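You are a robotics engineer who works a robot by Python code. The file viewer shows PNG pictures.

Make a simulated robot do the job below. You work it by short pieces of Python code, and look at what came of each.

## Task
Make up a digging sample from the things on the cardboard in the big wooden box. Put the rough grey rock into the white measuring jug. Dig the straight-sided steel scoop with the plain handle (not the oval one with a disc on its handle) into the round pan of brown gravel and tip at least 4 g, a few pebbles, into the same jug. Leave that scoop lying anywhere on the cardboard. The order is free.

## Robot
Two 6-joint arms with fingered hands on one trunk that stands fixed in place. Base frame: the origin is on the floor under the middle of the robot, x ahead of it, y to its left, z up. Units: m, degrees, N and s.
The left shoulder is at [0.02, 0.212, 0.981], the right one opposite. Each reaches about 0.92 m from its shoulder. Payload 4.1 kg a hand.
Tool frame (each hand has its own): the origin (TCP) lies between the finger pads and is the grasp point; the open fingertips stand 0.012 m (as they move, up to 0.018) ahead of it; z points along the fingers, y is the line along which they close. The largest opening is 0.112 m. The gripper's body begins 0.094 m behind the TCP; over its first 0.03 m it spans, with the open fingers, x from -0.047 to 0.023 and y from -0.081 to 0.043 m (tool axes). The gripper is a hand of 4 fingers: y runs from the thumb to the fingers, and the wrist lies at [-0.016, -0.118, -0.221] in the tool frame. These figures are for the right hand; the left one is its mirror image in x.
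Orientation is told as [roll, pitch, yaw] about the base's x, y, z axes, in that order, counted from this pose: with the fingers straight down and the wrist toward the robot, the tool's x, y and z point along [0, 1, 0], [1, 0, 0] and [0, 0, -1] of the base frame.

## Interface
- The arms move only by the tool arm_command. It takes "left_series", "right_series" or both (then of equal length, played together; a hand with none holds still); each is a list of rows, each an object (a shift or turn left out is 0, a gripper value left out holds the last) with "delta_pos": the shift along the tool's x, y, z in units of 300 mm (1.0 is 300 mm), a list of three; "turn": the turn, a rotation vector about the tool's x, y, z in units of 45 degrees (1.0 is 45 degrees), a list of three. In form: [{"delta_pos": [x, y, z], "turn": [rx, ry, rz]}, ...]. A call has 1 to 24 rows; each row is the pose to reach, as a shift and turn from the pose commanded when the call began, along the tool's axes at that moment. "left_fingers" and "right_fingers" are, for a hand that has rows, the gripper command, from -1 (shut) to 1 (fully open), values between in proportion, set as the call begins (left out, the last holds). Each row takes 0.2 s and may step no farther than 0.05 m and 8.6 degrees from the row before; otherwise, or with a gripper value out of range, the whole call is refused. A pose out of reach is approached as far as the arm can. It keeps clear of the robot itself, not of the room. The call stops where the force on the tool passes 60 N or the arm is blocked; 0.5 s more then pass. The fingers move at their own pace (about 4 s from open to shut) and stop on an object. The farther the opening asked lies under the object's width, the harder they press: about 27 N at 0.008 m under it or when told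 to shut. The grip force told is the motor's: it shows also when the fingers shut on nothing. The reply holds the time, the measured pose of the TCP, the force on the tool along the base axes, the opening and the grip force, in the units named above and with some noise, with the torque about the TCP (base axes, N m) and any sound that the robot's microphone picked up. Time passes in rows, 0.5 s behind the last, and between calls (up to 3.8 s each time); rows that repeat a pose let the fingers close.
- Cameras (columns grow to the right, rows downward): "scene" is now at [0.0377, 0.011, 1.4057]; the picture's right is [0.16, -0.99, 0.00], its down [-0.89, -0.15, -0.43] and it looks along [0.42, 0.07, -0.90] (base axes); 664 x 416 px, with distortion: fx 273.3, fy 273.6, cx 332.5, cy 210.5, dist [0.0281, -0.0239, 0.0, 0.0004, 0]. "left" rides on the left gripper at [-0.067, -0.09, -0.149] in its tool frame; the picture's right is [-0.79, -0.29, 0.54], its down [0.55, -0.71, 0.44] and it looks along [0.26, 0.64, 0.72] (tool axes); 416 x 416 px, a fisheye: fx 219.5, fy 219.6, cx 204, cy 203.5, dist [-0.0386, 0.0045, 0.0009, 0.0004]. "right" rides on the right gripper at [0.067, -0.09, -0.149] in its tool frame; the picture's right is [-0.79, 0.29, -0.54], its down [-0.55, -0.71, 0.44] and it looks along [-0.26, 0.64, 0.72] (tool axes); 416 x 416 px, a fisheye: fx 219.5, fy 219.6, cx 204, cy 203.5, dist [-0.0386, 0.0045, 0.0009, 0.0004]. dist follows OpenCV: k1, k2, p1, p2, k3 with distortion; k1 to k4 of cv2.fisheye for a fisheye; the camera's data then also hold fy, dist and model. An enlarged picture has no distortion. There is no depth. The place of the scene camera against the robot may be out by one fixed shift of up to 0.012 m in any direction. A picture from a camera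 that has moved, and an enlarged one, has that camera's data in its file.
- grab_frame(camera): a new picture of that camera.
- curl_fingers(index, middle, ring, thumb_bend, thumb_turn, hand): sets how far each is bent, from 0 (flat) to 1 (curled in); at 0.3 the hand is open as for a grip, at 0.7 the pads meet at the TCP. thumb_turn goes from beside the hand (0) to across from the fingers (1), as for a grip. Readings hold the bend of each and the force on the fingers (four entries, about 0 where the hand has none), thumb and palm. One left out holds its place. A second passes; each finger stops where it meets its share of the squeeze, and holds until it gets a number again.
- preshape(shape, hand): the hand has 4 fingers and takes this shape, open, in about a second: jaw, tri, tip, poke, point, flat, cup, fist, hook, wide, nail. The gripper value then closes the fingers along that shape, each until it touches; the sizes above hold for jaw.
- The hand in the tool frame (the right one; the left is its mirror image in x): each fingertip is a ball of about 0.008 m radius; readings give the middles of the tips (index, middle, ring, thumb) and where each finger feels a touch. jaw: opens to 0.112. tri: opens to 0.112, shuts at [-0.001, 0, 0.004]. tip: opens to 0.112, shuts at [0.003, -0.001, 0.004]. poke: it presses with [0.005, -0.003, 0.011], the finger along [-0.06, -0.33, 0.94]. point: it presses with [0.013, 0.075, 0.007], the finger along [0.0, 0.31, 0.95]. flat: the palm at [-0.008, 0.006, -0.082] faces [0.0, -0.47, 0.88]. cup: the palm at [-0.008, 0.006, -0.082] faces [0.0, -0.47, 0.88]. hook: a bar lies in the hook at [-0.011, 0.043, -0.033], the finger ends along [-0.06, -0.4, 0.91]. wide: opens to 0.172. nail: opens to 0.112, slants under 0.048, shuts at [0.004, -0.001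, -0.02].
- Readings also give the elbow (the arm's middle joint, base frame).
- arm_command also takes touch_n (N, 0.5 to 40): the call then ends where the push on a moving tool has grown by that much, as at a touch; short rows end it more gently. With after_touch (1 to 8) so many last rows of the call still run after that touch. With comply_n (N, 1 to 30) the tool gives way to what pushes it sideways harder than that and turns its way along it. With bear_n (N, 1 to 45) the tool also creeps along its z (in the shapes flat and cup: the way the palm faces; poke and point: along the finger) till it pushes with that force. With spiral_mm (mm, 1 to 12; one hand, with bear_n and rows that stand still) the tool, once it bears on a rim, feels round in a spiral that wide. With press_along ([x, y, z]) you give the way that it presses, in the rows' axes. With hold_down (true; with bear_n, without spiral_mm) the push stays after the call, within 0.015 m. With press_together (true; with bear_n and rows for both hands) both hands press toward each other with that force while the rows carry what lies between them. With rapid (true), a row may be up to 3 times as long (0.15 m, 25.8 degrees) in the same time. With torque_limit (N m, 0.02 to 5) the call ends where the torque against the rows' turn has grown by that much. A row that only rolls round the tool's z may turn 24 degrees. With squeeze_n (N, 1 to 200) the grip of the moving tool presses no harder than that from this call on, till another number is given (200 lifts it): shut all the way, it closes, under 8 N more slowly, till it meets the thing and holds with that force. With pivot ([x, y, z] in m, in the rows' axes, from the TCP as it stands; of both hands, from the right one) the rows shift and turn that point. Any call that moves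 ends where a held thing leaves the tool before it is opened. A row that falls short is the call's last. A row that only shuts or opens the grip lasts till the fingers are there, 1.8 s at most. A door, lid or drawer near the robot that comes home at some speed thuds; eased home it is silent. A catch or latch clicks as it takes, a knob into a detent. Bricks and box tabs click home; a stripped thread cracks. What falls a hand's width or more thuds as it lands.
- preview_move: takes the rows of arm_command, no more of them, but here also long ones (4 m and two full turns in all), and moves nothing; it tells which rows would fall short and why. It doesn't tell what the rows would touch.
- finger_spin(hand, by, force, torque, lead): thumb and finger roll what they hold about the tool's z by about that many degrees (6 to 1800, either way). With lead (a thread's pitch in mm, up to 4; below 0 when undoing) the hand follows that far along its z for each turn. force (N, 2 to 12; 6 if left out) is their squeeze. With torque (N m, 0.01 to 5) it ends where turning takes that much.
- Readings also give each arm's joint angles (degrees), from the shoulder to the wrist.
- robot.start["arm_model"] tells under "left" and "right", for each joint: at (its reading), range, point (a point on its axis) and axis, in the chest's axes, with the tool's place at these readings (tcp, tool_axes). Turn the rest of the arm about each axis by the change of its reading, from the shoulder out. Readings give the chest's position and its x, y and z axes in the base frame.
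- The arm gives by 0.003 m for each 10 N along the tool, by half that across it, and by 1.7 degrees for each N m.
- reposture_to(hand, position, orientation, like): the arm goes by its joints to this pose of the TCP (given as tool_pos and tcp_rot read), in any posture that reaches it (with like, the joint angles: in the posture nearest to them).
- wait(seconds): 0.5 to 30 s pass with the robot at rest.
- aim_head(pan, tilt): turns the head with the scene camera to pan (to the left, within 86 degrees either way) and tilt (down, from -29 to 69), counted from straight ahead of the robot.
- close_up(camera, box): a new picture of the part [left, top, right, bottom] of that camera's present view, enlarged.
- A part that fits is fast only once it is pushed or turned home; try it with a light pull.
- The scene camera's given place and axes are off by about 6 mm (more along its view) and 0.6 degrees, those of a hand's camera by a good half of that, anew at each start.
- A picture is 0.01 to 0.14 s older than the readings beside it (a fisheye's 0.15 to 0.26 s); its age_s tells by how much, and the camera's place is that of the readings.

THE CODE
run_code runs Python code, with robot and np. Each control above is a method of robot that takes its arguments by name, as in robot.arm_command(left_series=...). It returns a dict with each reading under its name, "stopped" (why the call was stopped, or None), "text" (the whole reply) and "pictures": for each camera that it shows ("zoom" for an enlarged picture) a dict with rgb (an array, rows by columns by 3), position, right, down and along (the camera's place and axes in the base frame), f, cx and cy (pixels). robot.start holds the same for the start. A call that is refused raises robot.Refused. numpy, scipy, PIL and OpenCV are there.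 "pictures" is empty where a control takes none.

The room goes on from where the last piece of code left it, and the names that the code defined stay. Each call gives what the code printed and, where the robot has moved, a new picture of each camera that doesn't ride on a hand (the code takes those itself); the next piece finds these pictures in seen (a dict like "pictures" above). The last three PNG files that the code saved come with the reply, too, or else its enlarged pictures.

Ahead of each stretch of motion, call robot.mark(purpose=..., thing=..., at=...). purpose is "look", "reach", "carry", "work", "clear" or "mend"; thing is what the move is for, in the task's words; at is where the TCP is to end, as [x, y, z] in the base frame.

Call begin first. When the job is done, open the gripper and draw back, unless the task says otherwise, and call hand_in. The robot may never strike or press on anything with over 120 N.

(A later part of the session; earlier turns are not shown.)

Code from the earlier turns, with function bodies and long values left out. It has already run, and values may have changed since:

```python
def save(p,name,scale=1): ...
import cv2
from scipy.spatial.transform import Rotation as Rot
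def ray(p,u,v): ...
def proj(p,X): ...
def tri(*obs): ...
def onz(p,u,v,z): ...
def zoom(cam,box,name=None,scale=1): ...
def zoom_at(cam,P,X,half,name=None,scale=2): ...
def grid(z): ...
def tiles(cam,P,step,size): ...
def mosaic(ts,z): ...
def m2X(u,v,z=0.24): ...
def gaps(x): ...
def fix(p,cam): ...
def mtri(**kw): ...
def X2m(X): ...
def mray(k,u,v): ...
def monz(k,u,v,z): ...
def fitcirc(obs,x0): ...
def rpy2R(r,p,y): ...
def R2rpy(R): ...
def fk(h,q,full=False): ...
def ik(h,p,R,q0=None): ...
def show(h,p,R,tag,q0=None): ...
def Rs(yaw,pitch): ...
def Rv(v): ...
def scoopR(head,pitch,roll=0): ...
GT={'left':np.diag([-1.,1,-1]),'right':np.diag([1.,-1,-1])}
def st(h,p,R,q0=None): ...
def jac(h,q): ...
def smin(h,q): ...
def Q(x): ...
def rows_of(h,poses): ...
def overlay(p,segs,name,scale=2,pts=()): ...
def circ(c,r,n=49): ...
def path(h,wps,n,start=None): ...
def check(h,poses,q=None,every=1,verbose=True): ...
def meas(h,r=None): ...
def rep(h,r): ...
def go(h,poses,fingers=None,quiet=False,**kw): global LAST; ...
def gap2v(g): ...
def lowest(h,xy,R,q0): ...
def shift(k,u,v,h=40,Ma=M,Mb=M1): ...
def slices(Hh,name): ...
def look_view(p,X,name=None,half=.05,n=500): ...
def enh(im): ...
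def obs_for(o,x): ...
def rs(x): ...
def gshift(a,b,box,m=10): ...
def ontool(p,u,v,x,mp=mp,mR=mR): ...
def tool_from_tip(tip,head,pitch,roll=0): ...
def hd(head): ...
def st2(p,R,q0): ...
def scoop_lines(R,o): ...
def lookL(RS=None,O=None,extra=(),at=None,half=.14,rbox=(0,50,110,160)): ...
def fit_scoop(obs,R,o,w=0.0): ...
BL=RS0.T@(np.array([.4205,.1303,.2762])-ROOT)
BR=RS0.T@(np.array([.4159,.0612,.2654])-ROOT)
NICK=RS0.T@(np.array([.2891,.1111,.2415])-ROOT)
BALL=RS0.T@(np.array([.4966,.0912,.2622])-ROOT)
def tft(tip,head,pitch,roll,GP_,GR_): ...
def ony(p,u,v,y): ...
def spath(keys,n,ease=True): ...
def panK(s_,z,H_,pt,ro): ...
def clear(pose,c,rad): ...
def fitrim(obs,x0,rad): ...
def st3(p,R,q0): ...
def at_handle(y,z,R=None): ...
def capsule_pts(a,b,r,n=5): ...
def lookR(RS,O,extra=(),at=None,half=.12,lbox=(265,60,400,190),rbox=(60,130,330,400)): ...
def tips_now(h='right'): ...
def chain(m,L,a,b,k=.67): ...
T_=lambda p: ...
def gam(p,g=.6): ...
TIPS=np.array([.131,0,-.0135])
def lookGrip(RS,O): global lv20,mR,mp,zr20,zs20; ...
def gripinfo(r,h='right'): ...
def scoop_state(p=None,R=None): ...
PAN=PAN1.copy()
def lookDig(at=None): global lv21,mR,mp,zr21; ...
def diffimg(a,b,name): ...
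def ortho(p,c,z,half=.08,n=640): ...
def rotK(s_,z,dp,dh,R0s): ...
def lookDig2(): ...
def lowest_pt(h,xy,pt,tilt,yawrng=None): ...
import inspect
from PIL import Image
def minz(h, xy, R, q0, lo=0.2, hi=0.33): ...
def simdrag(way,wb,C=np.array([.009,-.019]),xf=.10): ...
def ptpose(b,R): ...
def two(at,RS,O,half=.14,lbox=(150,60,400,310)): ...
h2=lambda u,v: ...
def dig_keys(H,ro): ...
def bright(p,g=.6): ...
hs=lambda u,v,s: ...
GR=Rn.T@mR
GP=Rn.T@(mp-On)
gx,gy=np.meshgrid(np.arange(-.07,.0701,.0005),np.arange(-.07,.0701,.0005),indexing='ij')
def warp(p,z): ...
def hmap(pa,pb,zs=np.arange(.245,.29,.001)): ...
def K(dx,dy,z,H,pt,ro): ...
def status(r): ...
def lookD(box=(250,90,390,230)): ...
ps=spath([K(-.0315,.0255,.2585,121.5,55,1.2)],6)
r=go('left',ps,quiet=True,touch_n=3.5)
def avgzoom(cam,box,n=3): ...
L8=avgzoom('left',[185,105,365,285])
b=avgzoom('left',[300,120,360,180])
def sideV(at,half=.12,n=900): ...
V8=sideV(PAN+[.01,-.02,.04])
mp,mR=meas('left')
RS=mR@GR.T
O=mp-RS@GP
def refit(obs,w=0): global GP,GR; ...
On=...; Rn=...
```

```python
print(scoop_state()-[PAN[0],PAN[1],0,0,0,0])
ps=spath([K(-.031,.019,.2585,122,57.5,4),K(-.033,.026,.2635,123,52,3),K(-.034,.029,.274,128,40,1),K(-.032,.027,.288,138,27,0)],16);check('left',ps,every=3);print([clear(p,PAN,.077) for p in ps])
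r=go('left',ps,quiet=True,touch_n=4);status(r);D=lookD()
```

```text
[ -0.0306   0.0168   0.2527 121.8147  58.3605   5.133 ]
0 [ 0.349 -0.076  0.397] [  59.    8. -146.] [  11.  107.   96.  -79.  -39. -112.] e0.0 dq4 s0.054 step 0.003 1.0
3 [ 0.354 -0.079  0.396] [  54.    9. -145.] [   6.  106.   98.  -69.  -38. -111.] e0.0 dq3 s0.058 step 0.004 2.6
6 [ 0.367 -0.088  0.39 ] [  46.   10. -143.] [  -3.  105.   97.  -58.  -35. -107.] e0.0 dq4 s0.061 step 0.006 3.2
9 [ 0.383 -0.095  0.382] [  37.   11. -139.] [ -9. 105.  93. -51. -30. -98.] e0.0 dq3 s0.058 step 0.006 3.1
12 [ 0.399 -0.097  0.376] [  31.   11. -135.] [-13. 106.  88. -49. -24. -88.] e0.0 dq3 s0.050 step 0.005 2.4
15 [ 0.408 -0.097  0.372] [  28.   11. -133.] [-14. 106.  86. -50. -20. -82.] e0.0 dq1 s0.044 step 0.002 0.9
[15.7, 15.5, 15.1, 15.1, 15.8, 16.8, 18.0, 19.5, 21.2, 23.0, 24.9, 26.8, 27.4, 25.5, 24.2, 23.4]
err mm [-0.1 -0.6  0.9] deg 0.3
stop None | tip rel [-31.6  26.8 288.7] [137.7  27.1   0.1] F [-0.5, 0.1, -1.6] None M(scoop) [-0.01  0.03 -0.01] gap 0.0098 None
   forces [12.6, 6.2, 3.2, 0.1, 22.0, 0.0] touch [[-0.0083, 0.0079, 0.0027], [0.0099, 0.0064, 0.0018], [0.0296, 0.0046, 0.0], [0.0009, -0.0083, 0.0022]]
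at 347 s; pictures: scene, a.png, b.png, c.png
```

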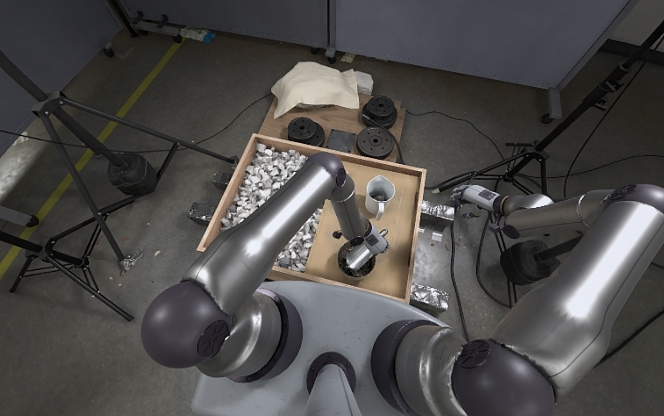

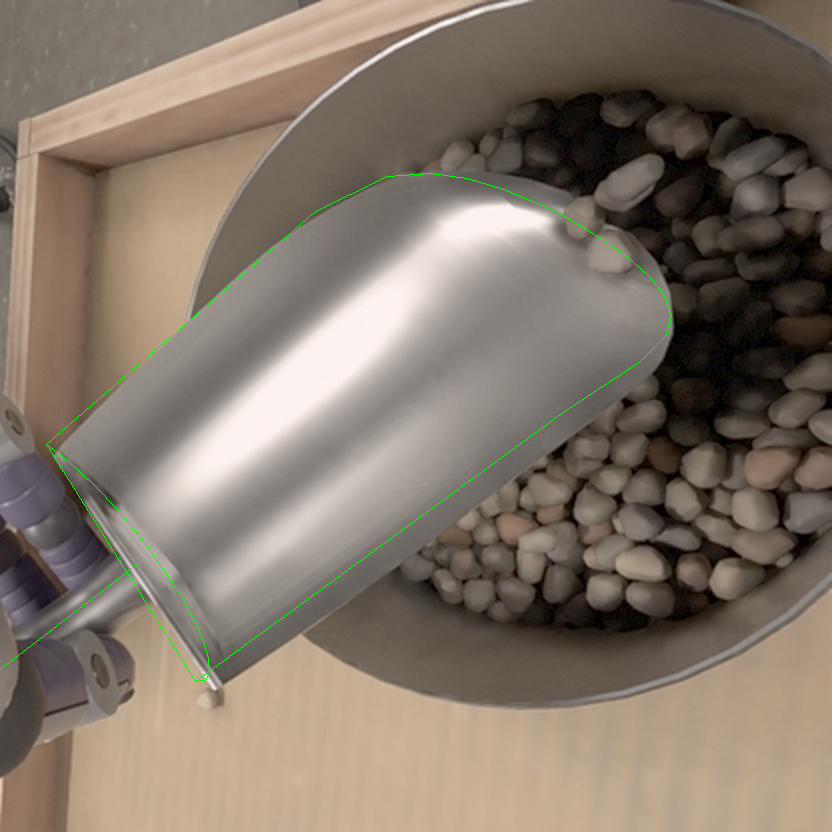

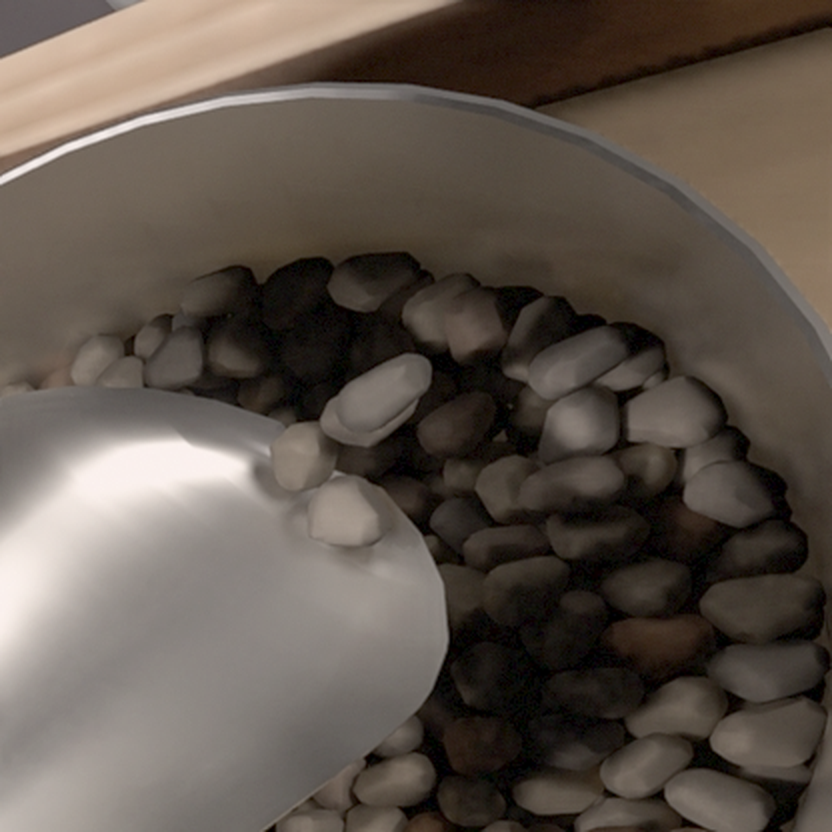

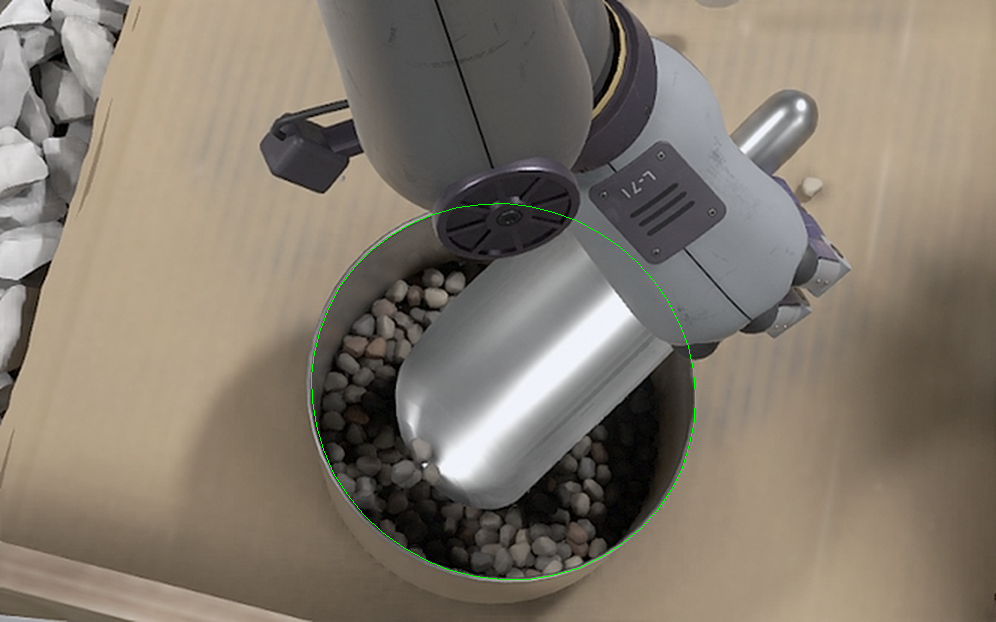

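```python
b=avgzoom('left',[312,130,352,170],2);overlay(gam(b,.6),[],'a.png',2)
c=avgzoom('scene',[338,258,364,274],2);overlay(gam(c,.6),[],'b.png',2)
mp,mR=meas('left');RS=mR@GR.T;O=mp-RS@GP;tip=O+RS@TIPS
R_=fix(robot.grab_frame(camera='right')['pictures']['right'],'right');u,v=proj(R_,tip)[0];print(u,v)
zr=avgzoom('right',[max(0,u-20),v-20,max(0,u-20)+40,v+20],2);V9=look_view(zr,tip,half=.05,n=700);overlay(gam(V9,.6),[],'c.png',1)
```

```text
3.898966388476822 142.69766140930227
at 352 s; pictures: a.png, b.png, c.png
```

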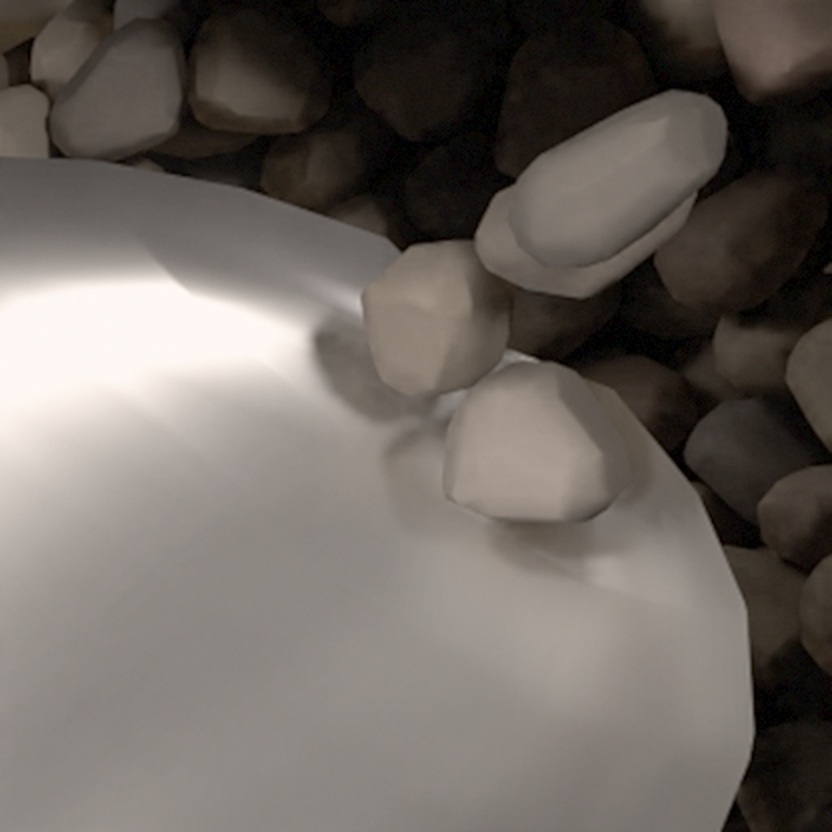

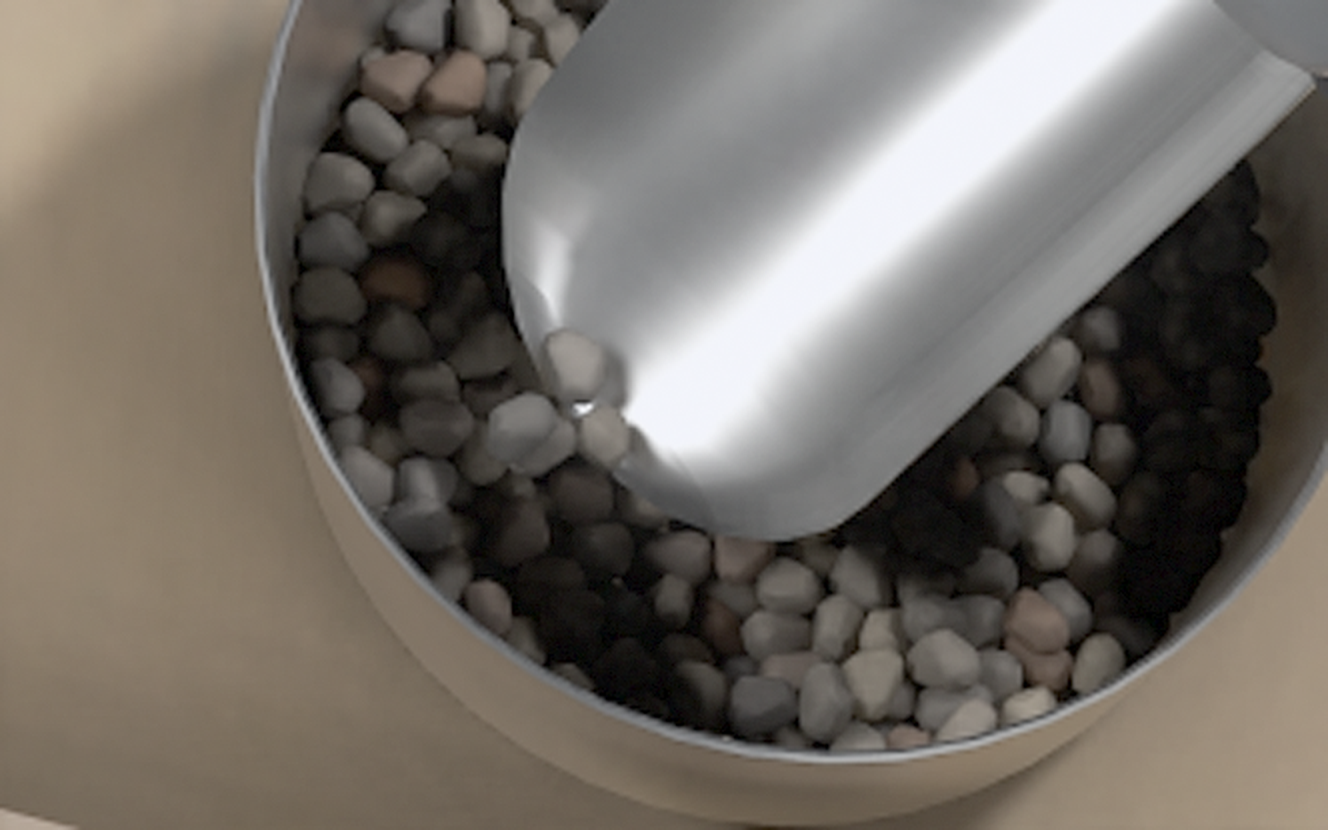

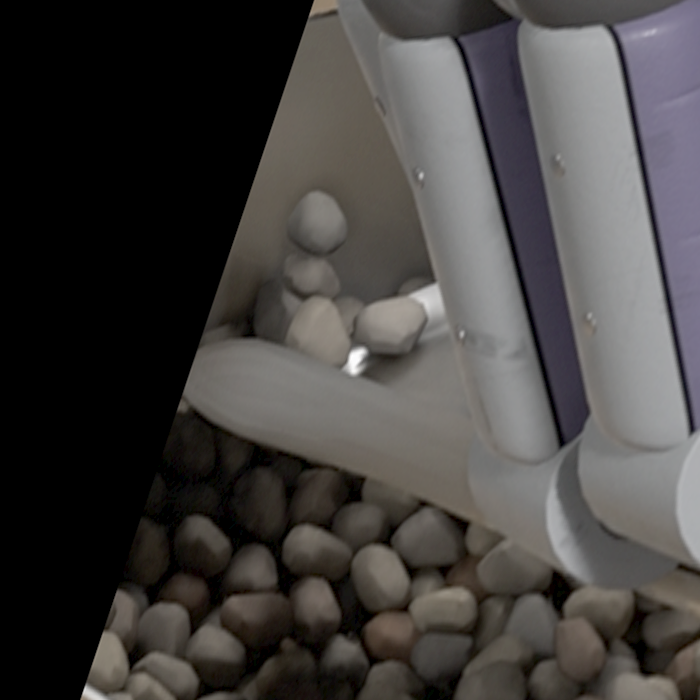

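```python
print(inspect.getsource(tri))
P={}
for n_,ul,us,ur in(('A',(435,315),(603,437),(319,332)),('B',(540,442),(574,364),(391,325)),('g1',(585,225),(543,447),(311,277)),('g2',(620,178),(522,427),(317,222))):
    out=tri([(b,*h2(*ul)),(c,*h2(*us)),(V9,*ur)]);X=out[0];P[n_]=X
    print(n_,out,'scoop frame',np.round((X-O)@RS*1000,1))
for a_,b_ in(('A','B'),('A','g1'),('B','g1'),('g1','g2')):
    d=P[b_]-P[a_];print(a_,b_,np.round(d@RS*1000,1),round(np.linalg.norm(d)*1000,1),'from vertical',round(np.degrees(np.arccos(d[2]/np.linalg.norm(d)))))
```

```text
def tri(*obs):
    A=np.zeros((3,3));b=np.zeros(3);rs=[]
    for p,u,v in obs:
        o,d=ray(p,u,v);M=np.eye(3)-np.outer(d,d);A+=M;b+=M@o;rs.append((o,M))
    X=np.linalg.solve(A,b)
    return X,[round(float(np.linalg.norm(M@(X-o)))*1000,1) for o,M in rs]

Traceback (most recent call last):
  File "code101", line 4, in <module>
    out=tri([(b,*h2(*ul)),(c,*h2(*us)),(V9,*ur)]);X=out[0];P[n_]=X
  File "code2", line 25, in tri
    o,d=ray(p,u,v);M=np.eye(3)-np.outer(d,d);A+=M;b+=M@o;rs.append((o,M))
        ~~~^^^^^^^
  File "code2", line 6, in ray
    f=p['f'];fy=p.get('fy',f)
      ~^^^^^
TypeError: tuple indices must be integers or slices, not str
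at 352 s; pictures: none, as the robot has not moved
```

```python
P={}
for n_,ul,us,ur in(('A',(435,315),(603,437),(319,332)),('B',(540,442),(574,364),(391,325)),('g1',(585,225),(543,447),(311,277)),('g2',(620,178),(522,427),(317,222))):
    out=tri((b,*h2(*ul)),(c,*h2(*us)),(V9,*ur));X=out[0];P[n_]=X
    print(n_,out,'scoop frame',np.round((X-O)@RS*1000,1))
for a_,b_ in(('A','B'),('A','g1'),('B','g1'),('g1','g2')):
    d=P[b_]-P[a_];print(a_,b_,np.round(d@RS*1000,1),round(np.linalg.norm(d)*1000,1),'from vertical',round(np.degrees(np.arccos(d[2]/np.linalg.norm(d)))))
```

```text
A (array([ 0.3088, -0.0099,  0.2931]), [1.2, 0.8, 1.7]) scoop frame [129.3   3.   -9.4]
B (array([ 0.318 , -0.0044,  0.2921]), [0.9, 1.2, 1.7]) scoop frame [127.   -7.2 -11.7]
g1 (array([ 0.3055, -0.0018,  0.2956]), [1.3, 0.7, 1.7]) scoop frame [135.3  -0.7  -3.6]
g2 (array([0.3056, 0.0016, 0.3034]), [1.1, 0.8, 1.7]) scoop frame [133.7  -3.2   4.4]
A B [ -2.3 -10.2  -2.3] 10.8 from vertical 95
A g1 [ 5.9 -3.7  5.8] 9.1 from vertical 74
B g1 [8.2 6.5 8.1] 13.3 from vertical 75
g1 g2 [-1.6 -2.5  8. ] 8.5 from vertical 23
at 352 s; pictures: none, as the robot has not moved
```

```python
LZ=avgzoom('left',[265,110,395,250],3);SZ=avgzoom('scene',[326,240,388,280],3)
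hmap(LZ,SZ,np.arange(.242,.282,.001))
def topview(p,z):
    X=np.stack([gx+PAN[0],gy+PAN[1],0*gx+z],-1).reshape(-1,3);uv=proj(p,X).reshape(*gx.shape,2).astype(np.float32)
    return cv2.remap(gam(p,.5)['rgb'],uv[...,0],uv[...,1],cv2.INTER_LINEAR)[::-1,::-1]
Image.fromarray(np.hstack([topview(LZ,.264),topview(SZ,.264)])).resize((1400,700),Image.LANCZOS).save('a.png')
```

```text
rows x=+.05..-.06, cols y=+.06..-.06
+0.05   .   . 264 267 267   .   .   .   .   .   .   .   .
+0.04   . 262 264 267   .   .   .   .   . 281   . 244   .
+0.03   . 261 262 267   .   .   .   . 272 281 242 242   .
+0.02 261 262   .   .   .   .   . 270 277 281   . 242 250
+0.01 262 263   .   .   .   . 270 270 275 281   . 242 242
+0.00 262 263   . 281   .   . 259 266 278   .   .   .   .
-0.01 263 265 281 281   .   .   .   .   .   .   .   .   .
-0.02 266 266   .   .   .   .   .   .   .   .   .   .   .
-0.03   . 268   .   .   .   .   .   .   .   .   . 265   .
-0.04   .   .   .   .   .   .   .   .   .   .   .   .   .
-0.05   .   .   .   .   .   .   .   .   .   .   .   .   .
-0.06   .   .   .   . 281 271 250   .   .   .   .   .   .
at 356 s; pictures: a.png
```

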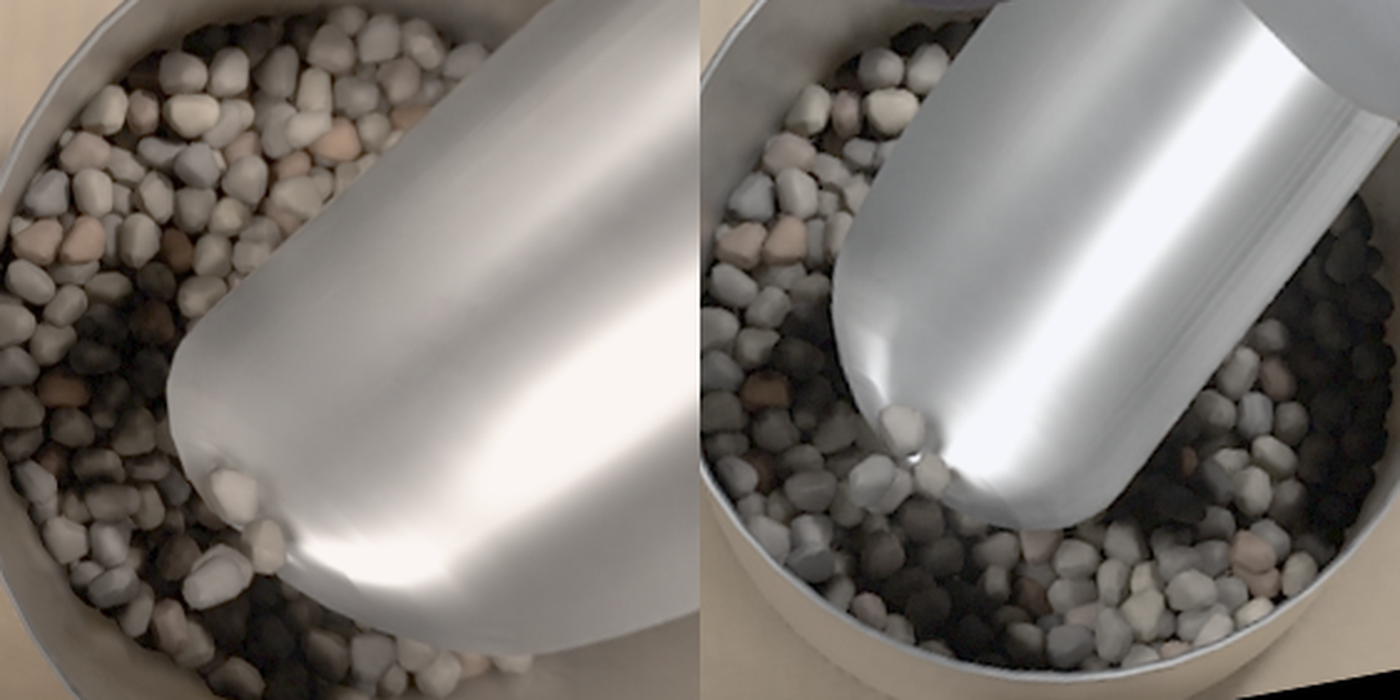

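```python
ps=spath([K(-.021,.010,.270,134,41,0),K(-.022,.009,.260,134,43,0),K(-.028,.015,.257,134,42,0),K(-.038,.026,.258,134,39,0)],18);check('left',ps,every=4);print([clear(p,PAN,.077) for p in ps])
robot.mark(purpose='work',thing='round pan of brown gravel',at=[float(a) for a in ps[-1][0]])
r=go('left',ps,quiet=True,touch_n=3.5);status(r);D=lookD()
```

```text
0 [ 0.408 -0.098  0.373] [  28.   11. -133.] [-14. 106.  86. -50. -21. -82.] e0.0 dq1 s0.045 step 0.001 0.5
4 [ 0.406 -0.103  0.38 ] [  32.   11. -134.] [-13. 105.  88. -48. -25. -88.] e0.0 dq2 s0.052 step 0.002 1.3
8 [ 0.401 -0.105  0.384] [  38.   11. -134.] [-12. 106.  91. -46. -31. -97.] e0.0 dq2 s0.064 step 0.002 1.6
12 [ 0.391 -0.101  0.377] [  44.   11. -133.] [  -8.  108.   92.  -45.  -38. -104.] e0.0 dq1 s0.073 step 0.006 1.0
16 [ 0.382 -0.091  0.368] [  40.   11. -134.] [  -8.  108.   92.  -45.  -35. -104.] e0.0 dq1 s0.070 step 0.002 0.8
17 [ 0.381 -0.09   0.368] [  40.   11. -134.] [  -8.  108.   92.  -44.  -35. -103.] e0.0 dq1 s0.070 step 0.001 0.5
[23.6, 24.1, 24.6, 25.1, 25.4, 25.6, 25.7, 25.5, 25.2, 24.8, 24.4, 22.8, 19.8, 21.3, 23.1, 22.7, 20.9, 19.8]
err mm [ 4.4 -5.2  3.7] deg 2.0
stop stopped in row 17 (left hand): the force on the tool changed by as much as was asked; the commanded pose now lies on the row's line, as far along as the tool got | tip rel [-31.1  18.  258. ] [134.1  40.9   0.4] F [1.2, -1.6, 0.1] None M(scoop) [-0.    0.06 -0.02] gap 0.0098 None
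   forces [12.6, 6.1, 3.1, 0.0, 21.8, 0.0] touch [[-0.0082, 0.0083, 0.002], [0.0107, 0.0055, 0.0015], [0.0289, 0.006, -0.0011], [0.0013, -0.009, 0.0017]]
at 361 s; pictures: scene, a.png, b.png, c.png
```

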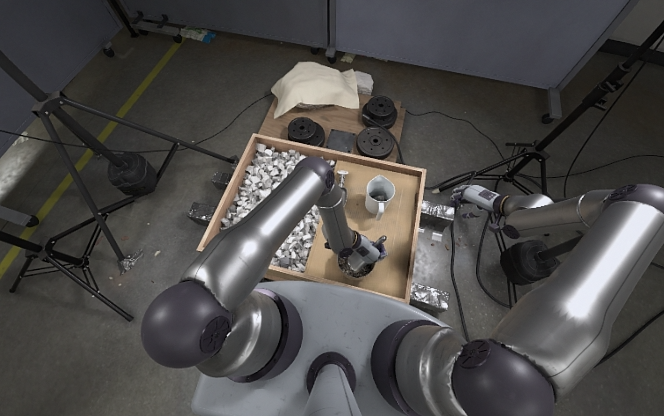

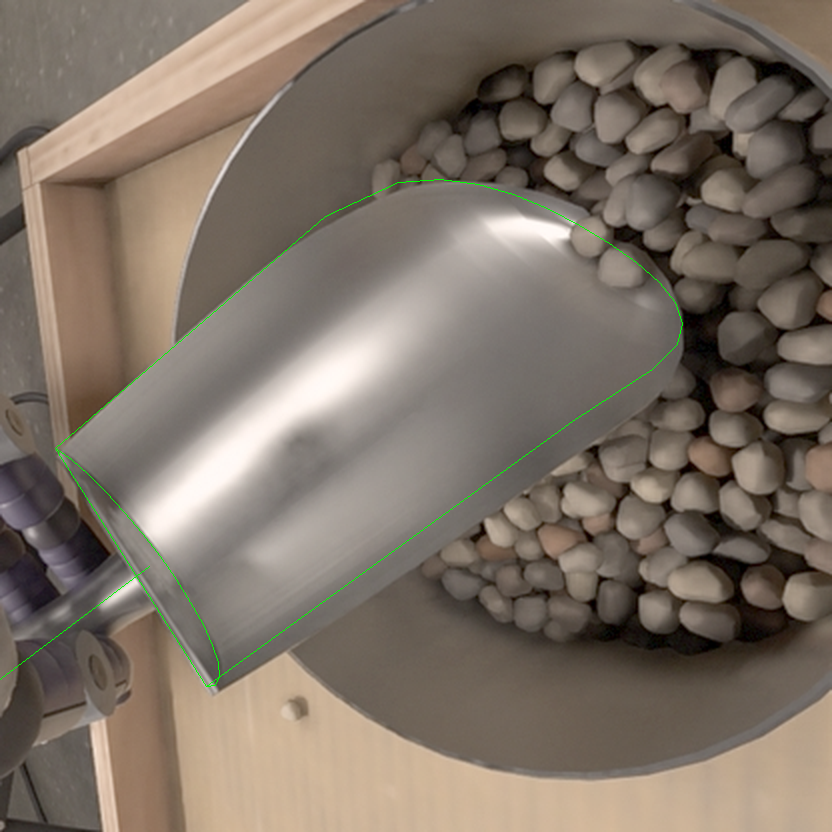

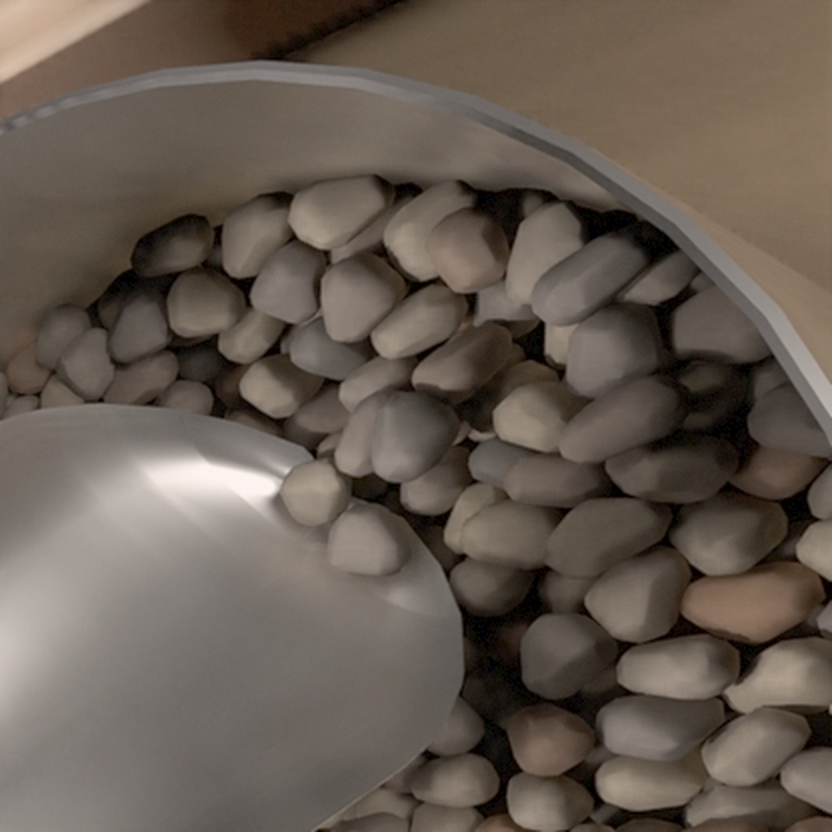

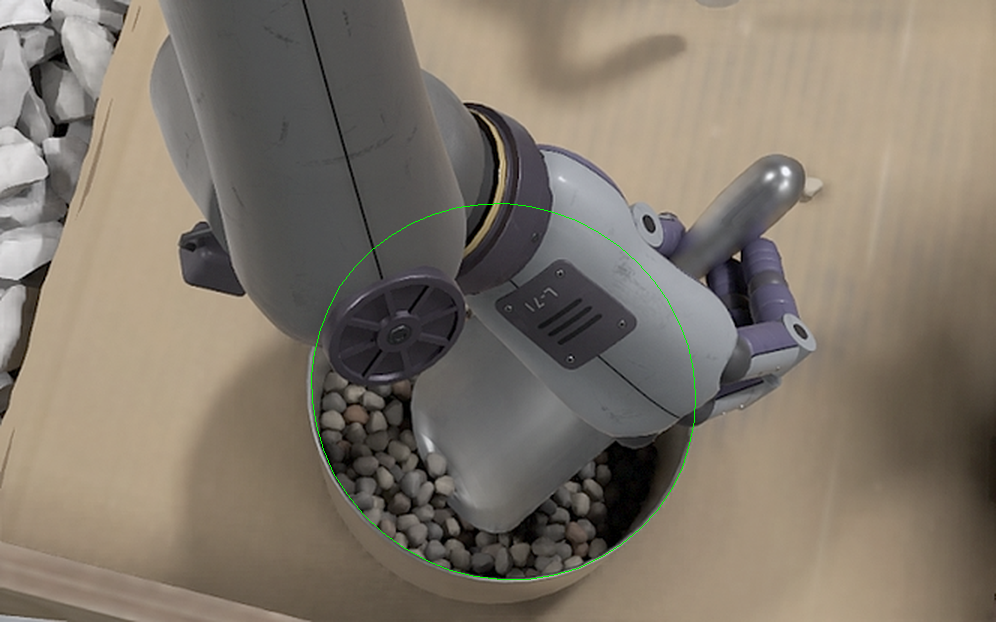

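```python
b=avgzoom('left',[308,118,368,178],2);overlay(gam(b,.6),[],'a.png',2.5)
c=avgzoom('scene',[336,256,366,275],2);overlay(gam(c,.6),[],'b.png',2)
mp,mR=meas('left');RS=mR@GR.T;O=mp-RS@GP;tip=O+RS@TIPS
hmap(b,c,np.arange(.242,.285,.001))
Image.fromarray(np.hstack([topview(b,.266)[130:,:150],topview(c,.266)[130:,:150]])).resize((1400,700),Image.LANCZOS).save('c.png')
```

```text
rows x=+.05..-.06, cols y=+.06..-.06
+0.05   .   .   .   .   .   .   .   .   .   .   .   .   .
+0.04   .   .   .   .   .   .   .   .   .   .   .   .   .
+0.03   .   .   .   .   .   .   .   .   .   .   .   .   .
+0.02   .   .   .   .   .   .   .   .   .   .   .   .   .
+0.01   . 266 268   .   .   .   .   .   .   .   .   .   .
+0.00   . 265 267 270   .   .   .   .   .   .   .   .   .
-0.01   . 265 265 267 265   .   .   .   .   .   .   .   .
-0.02   . 266 266 262 263 263   .   .   .   .   .   .   .
-0.03   . 268 267 265 266 264 260 259   .   .   .   .   .
-0.04   .   . 266 265 265 263 260   .   .   .   .   .   .
-0.05   .   .   . 265 265 263 262   .   .   .   .   .   .
-0.06   .   .   .   . 266 267 270   .   .   .   .   .   .
at 366 s; pictures: a.png, b.png, c.png
```

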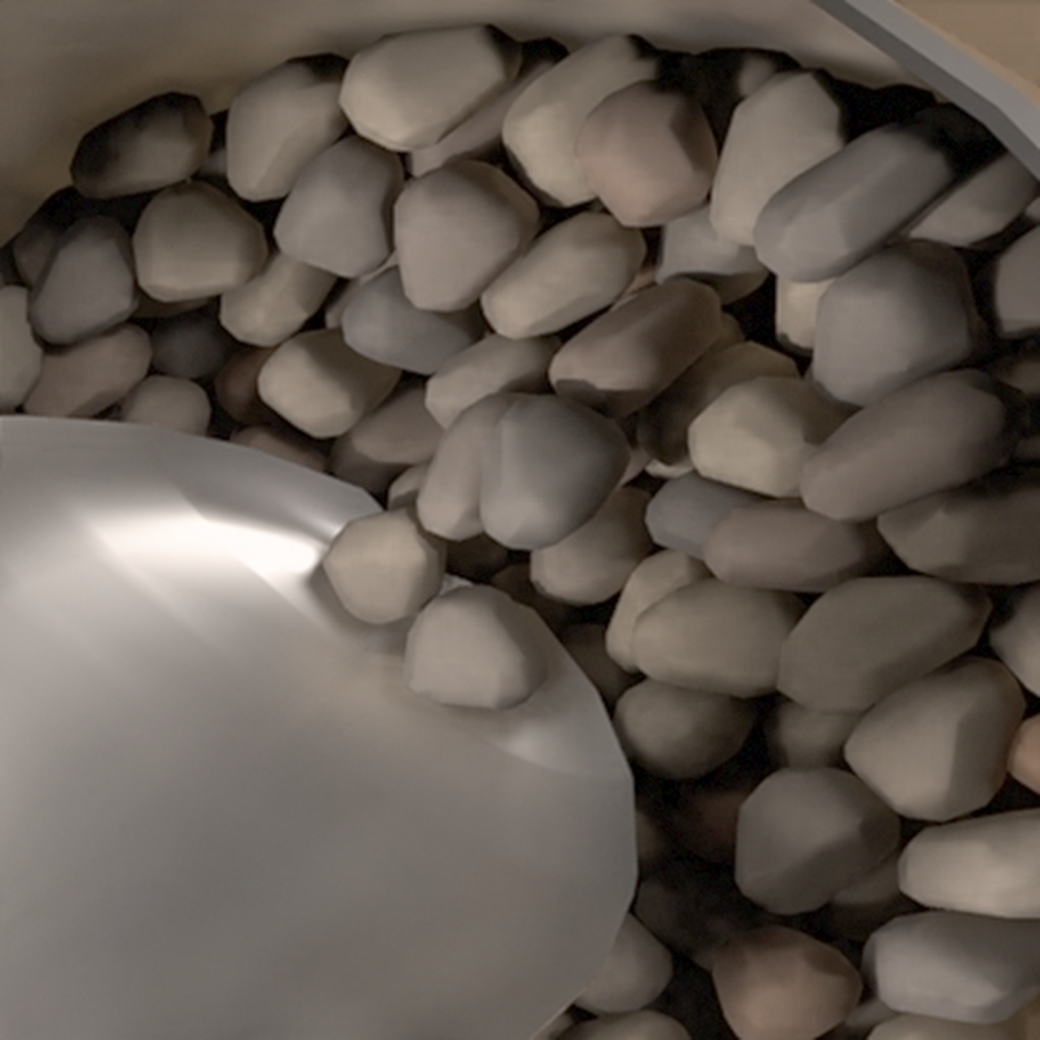

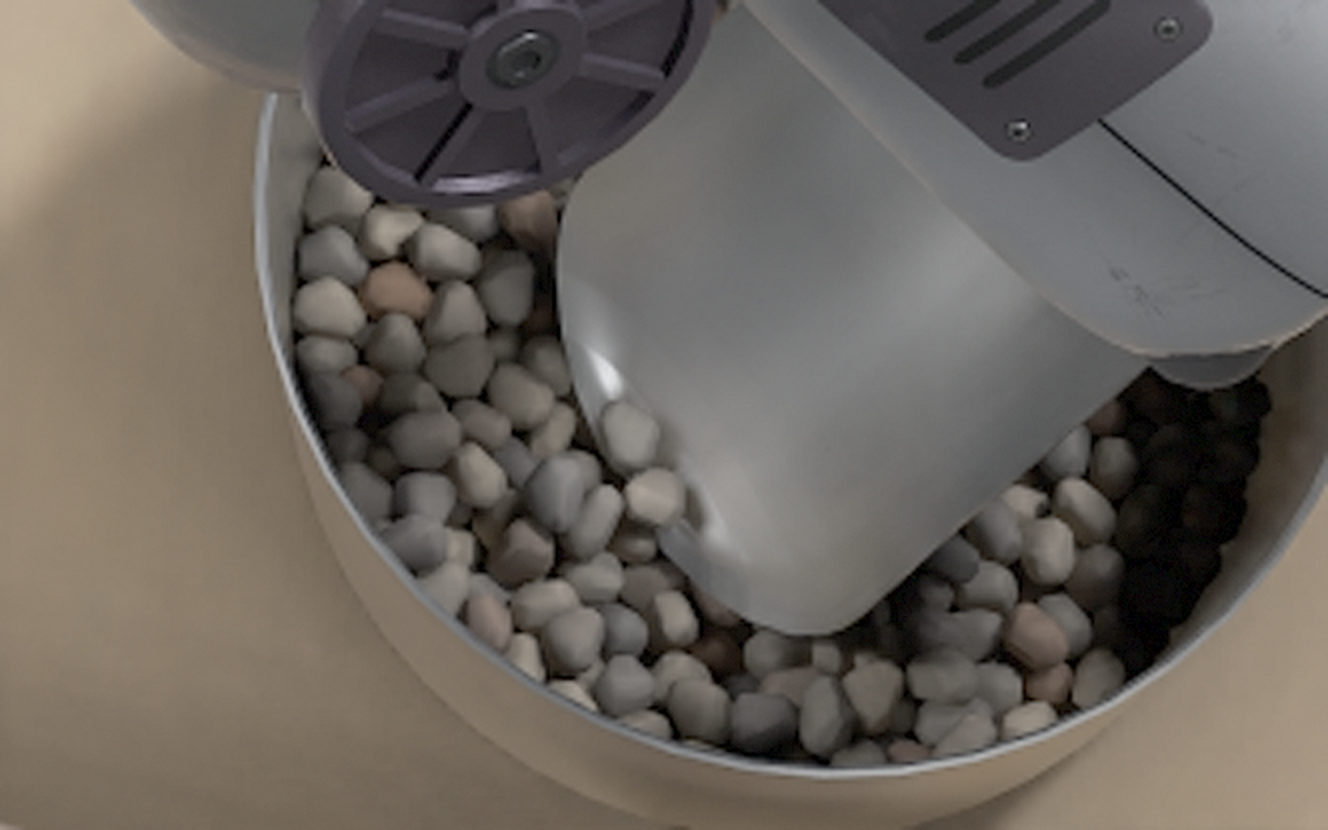

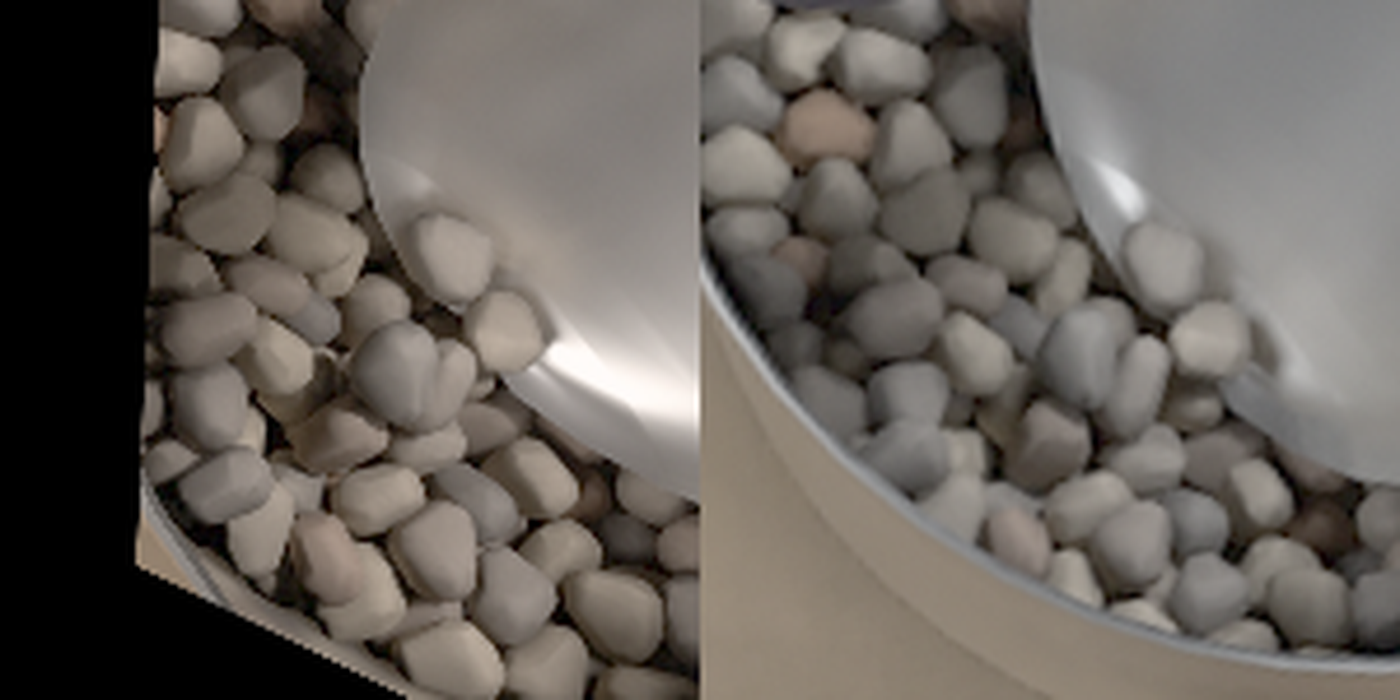

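```python
ps=spath([K(-.037,.029,.2555,134,42,0)],6)
r=go('left',ps,quiet=True,touch_n=5);status(r);D=lookD()
```

```text
err mm [ 2.5 -1.2  0.9] deg 0.5
stop stopped in row 6 (left hand): the force on the tool changed by as much as was asked; the commanded pose now lies on the row's line, as far along as the tool got | tip rel [-34.9  28.8 257.3] [133.8  41.5  -0.1] F [1.8, -2.3, 2.1] None M(scoop) [-0.03  0.04  0.02] gap 0.009 None
   forces [13.1, 5.8, 2.8, 0.0, 21.2, 0.0] touch [[-0.0075, 0.0075, 0.0021], [0.0115, 0.0048, 0.0011], [0.0295, 0.0058, -0.001], [0.0013, -0.0101, 0.0021]]
at 372 s; pictures: scene, a.png, b.png, c.png
```

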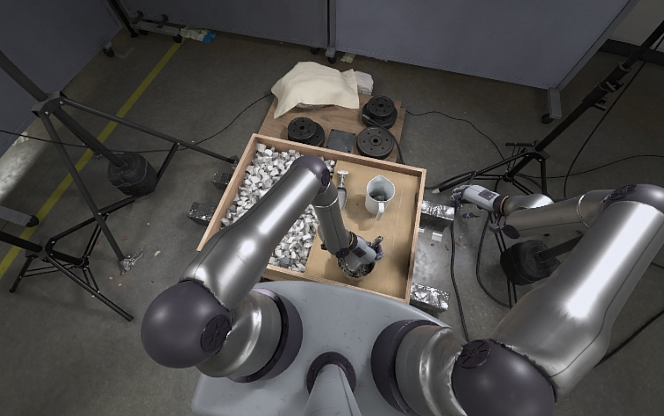

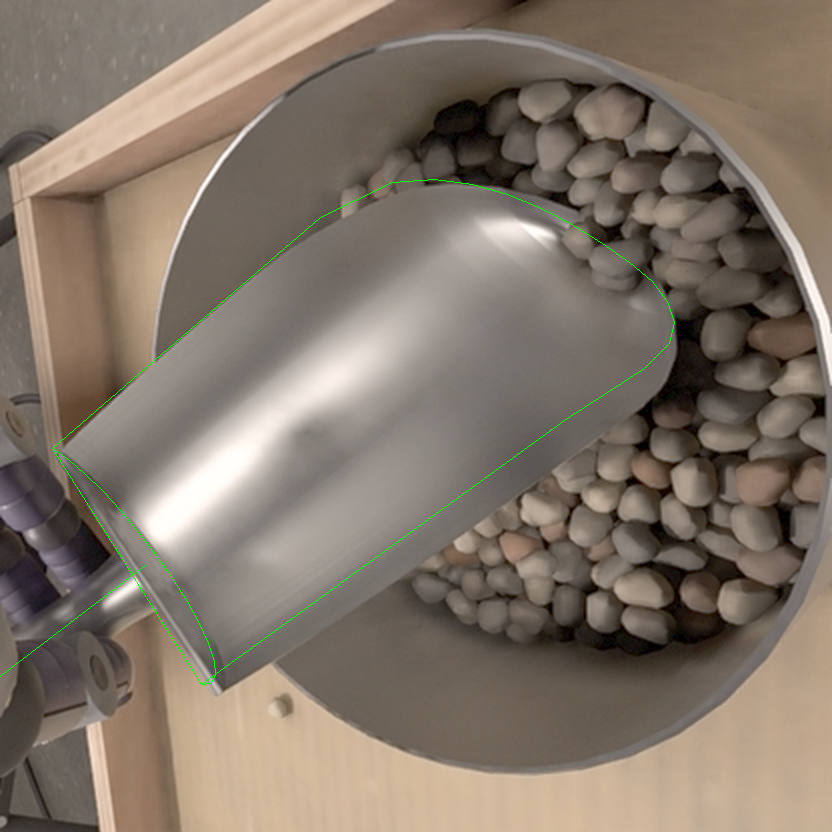

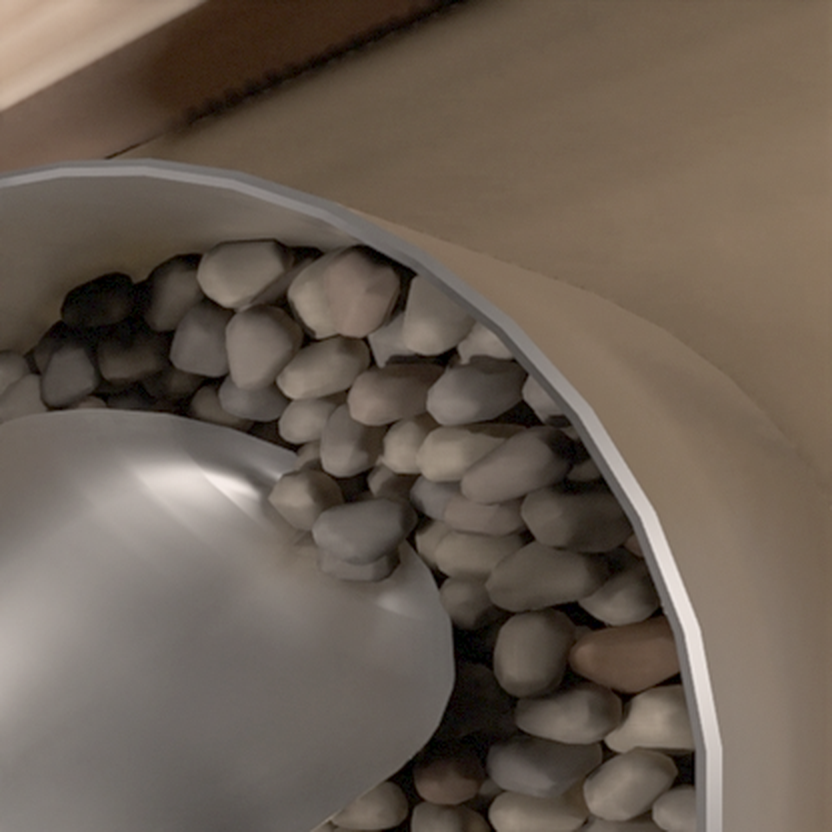

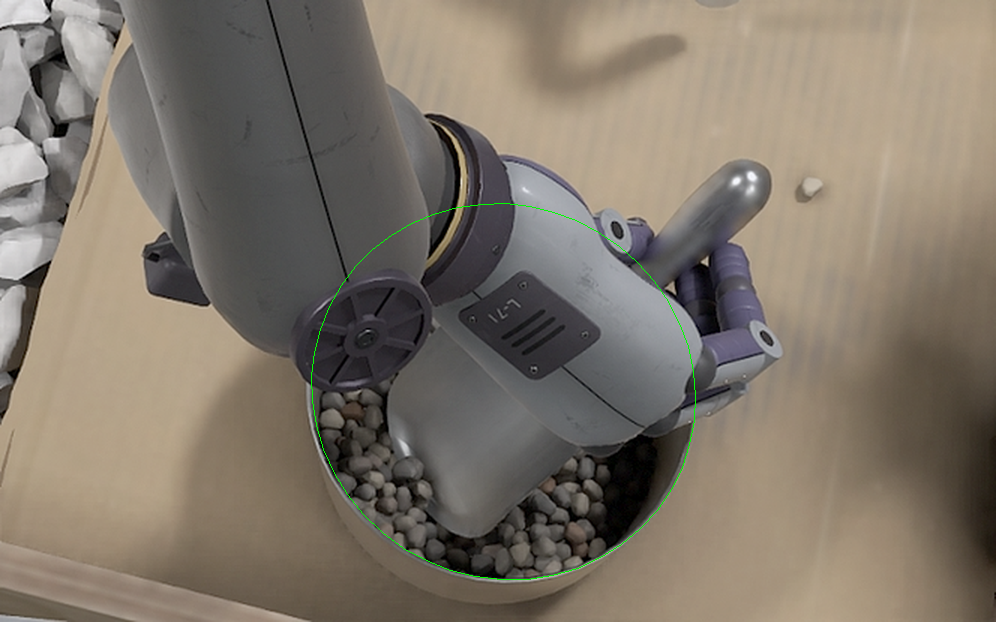

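```python
ps=spath([K(-.0435,.0345,.259,134,41,0)],6)
r=go('left',ps,quiet=True,touch_n=4.5);status(r);print(r['left_fingertips']);D=lookD()
```

```text
err mm [ 2.2 -2.3  0.9] deg 0.2
stop stopped in row 6 (left hand): the force on the tool changed by as much as was asked; the commanded pose now lies on the row's line, as far along as the tool got | tip rel [-40.9  32.3 259.7] [133.9  41.1  -0.1] F [2.6, -3.1, 2.7] None M(scoop) [-0.04  0.04  0.06] gap 0.0092 None
   forces [14.5, 4.7, 2.3, 0.0, 20.5, 0.1] touch [[-0.0084, 0.0086, 0.0022], [0.0113, 0.005, 0.0028], [0.0292, 0.0061, -0.0028], [0.0011, -0.0093, 0.002]]
[[-0.0068, 0.0117, 0.0043], [0.0107, 0.0107, 0.0039], [0.0292, 0.0111, -0.0007], [-0.0002, -0.0145, 0.0028]]
at 379 s; pictures: scene, a.png, b.png, c.png
```

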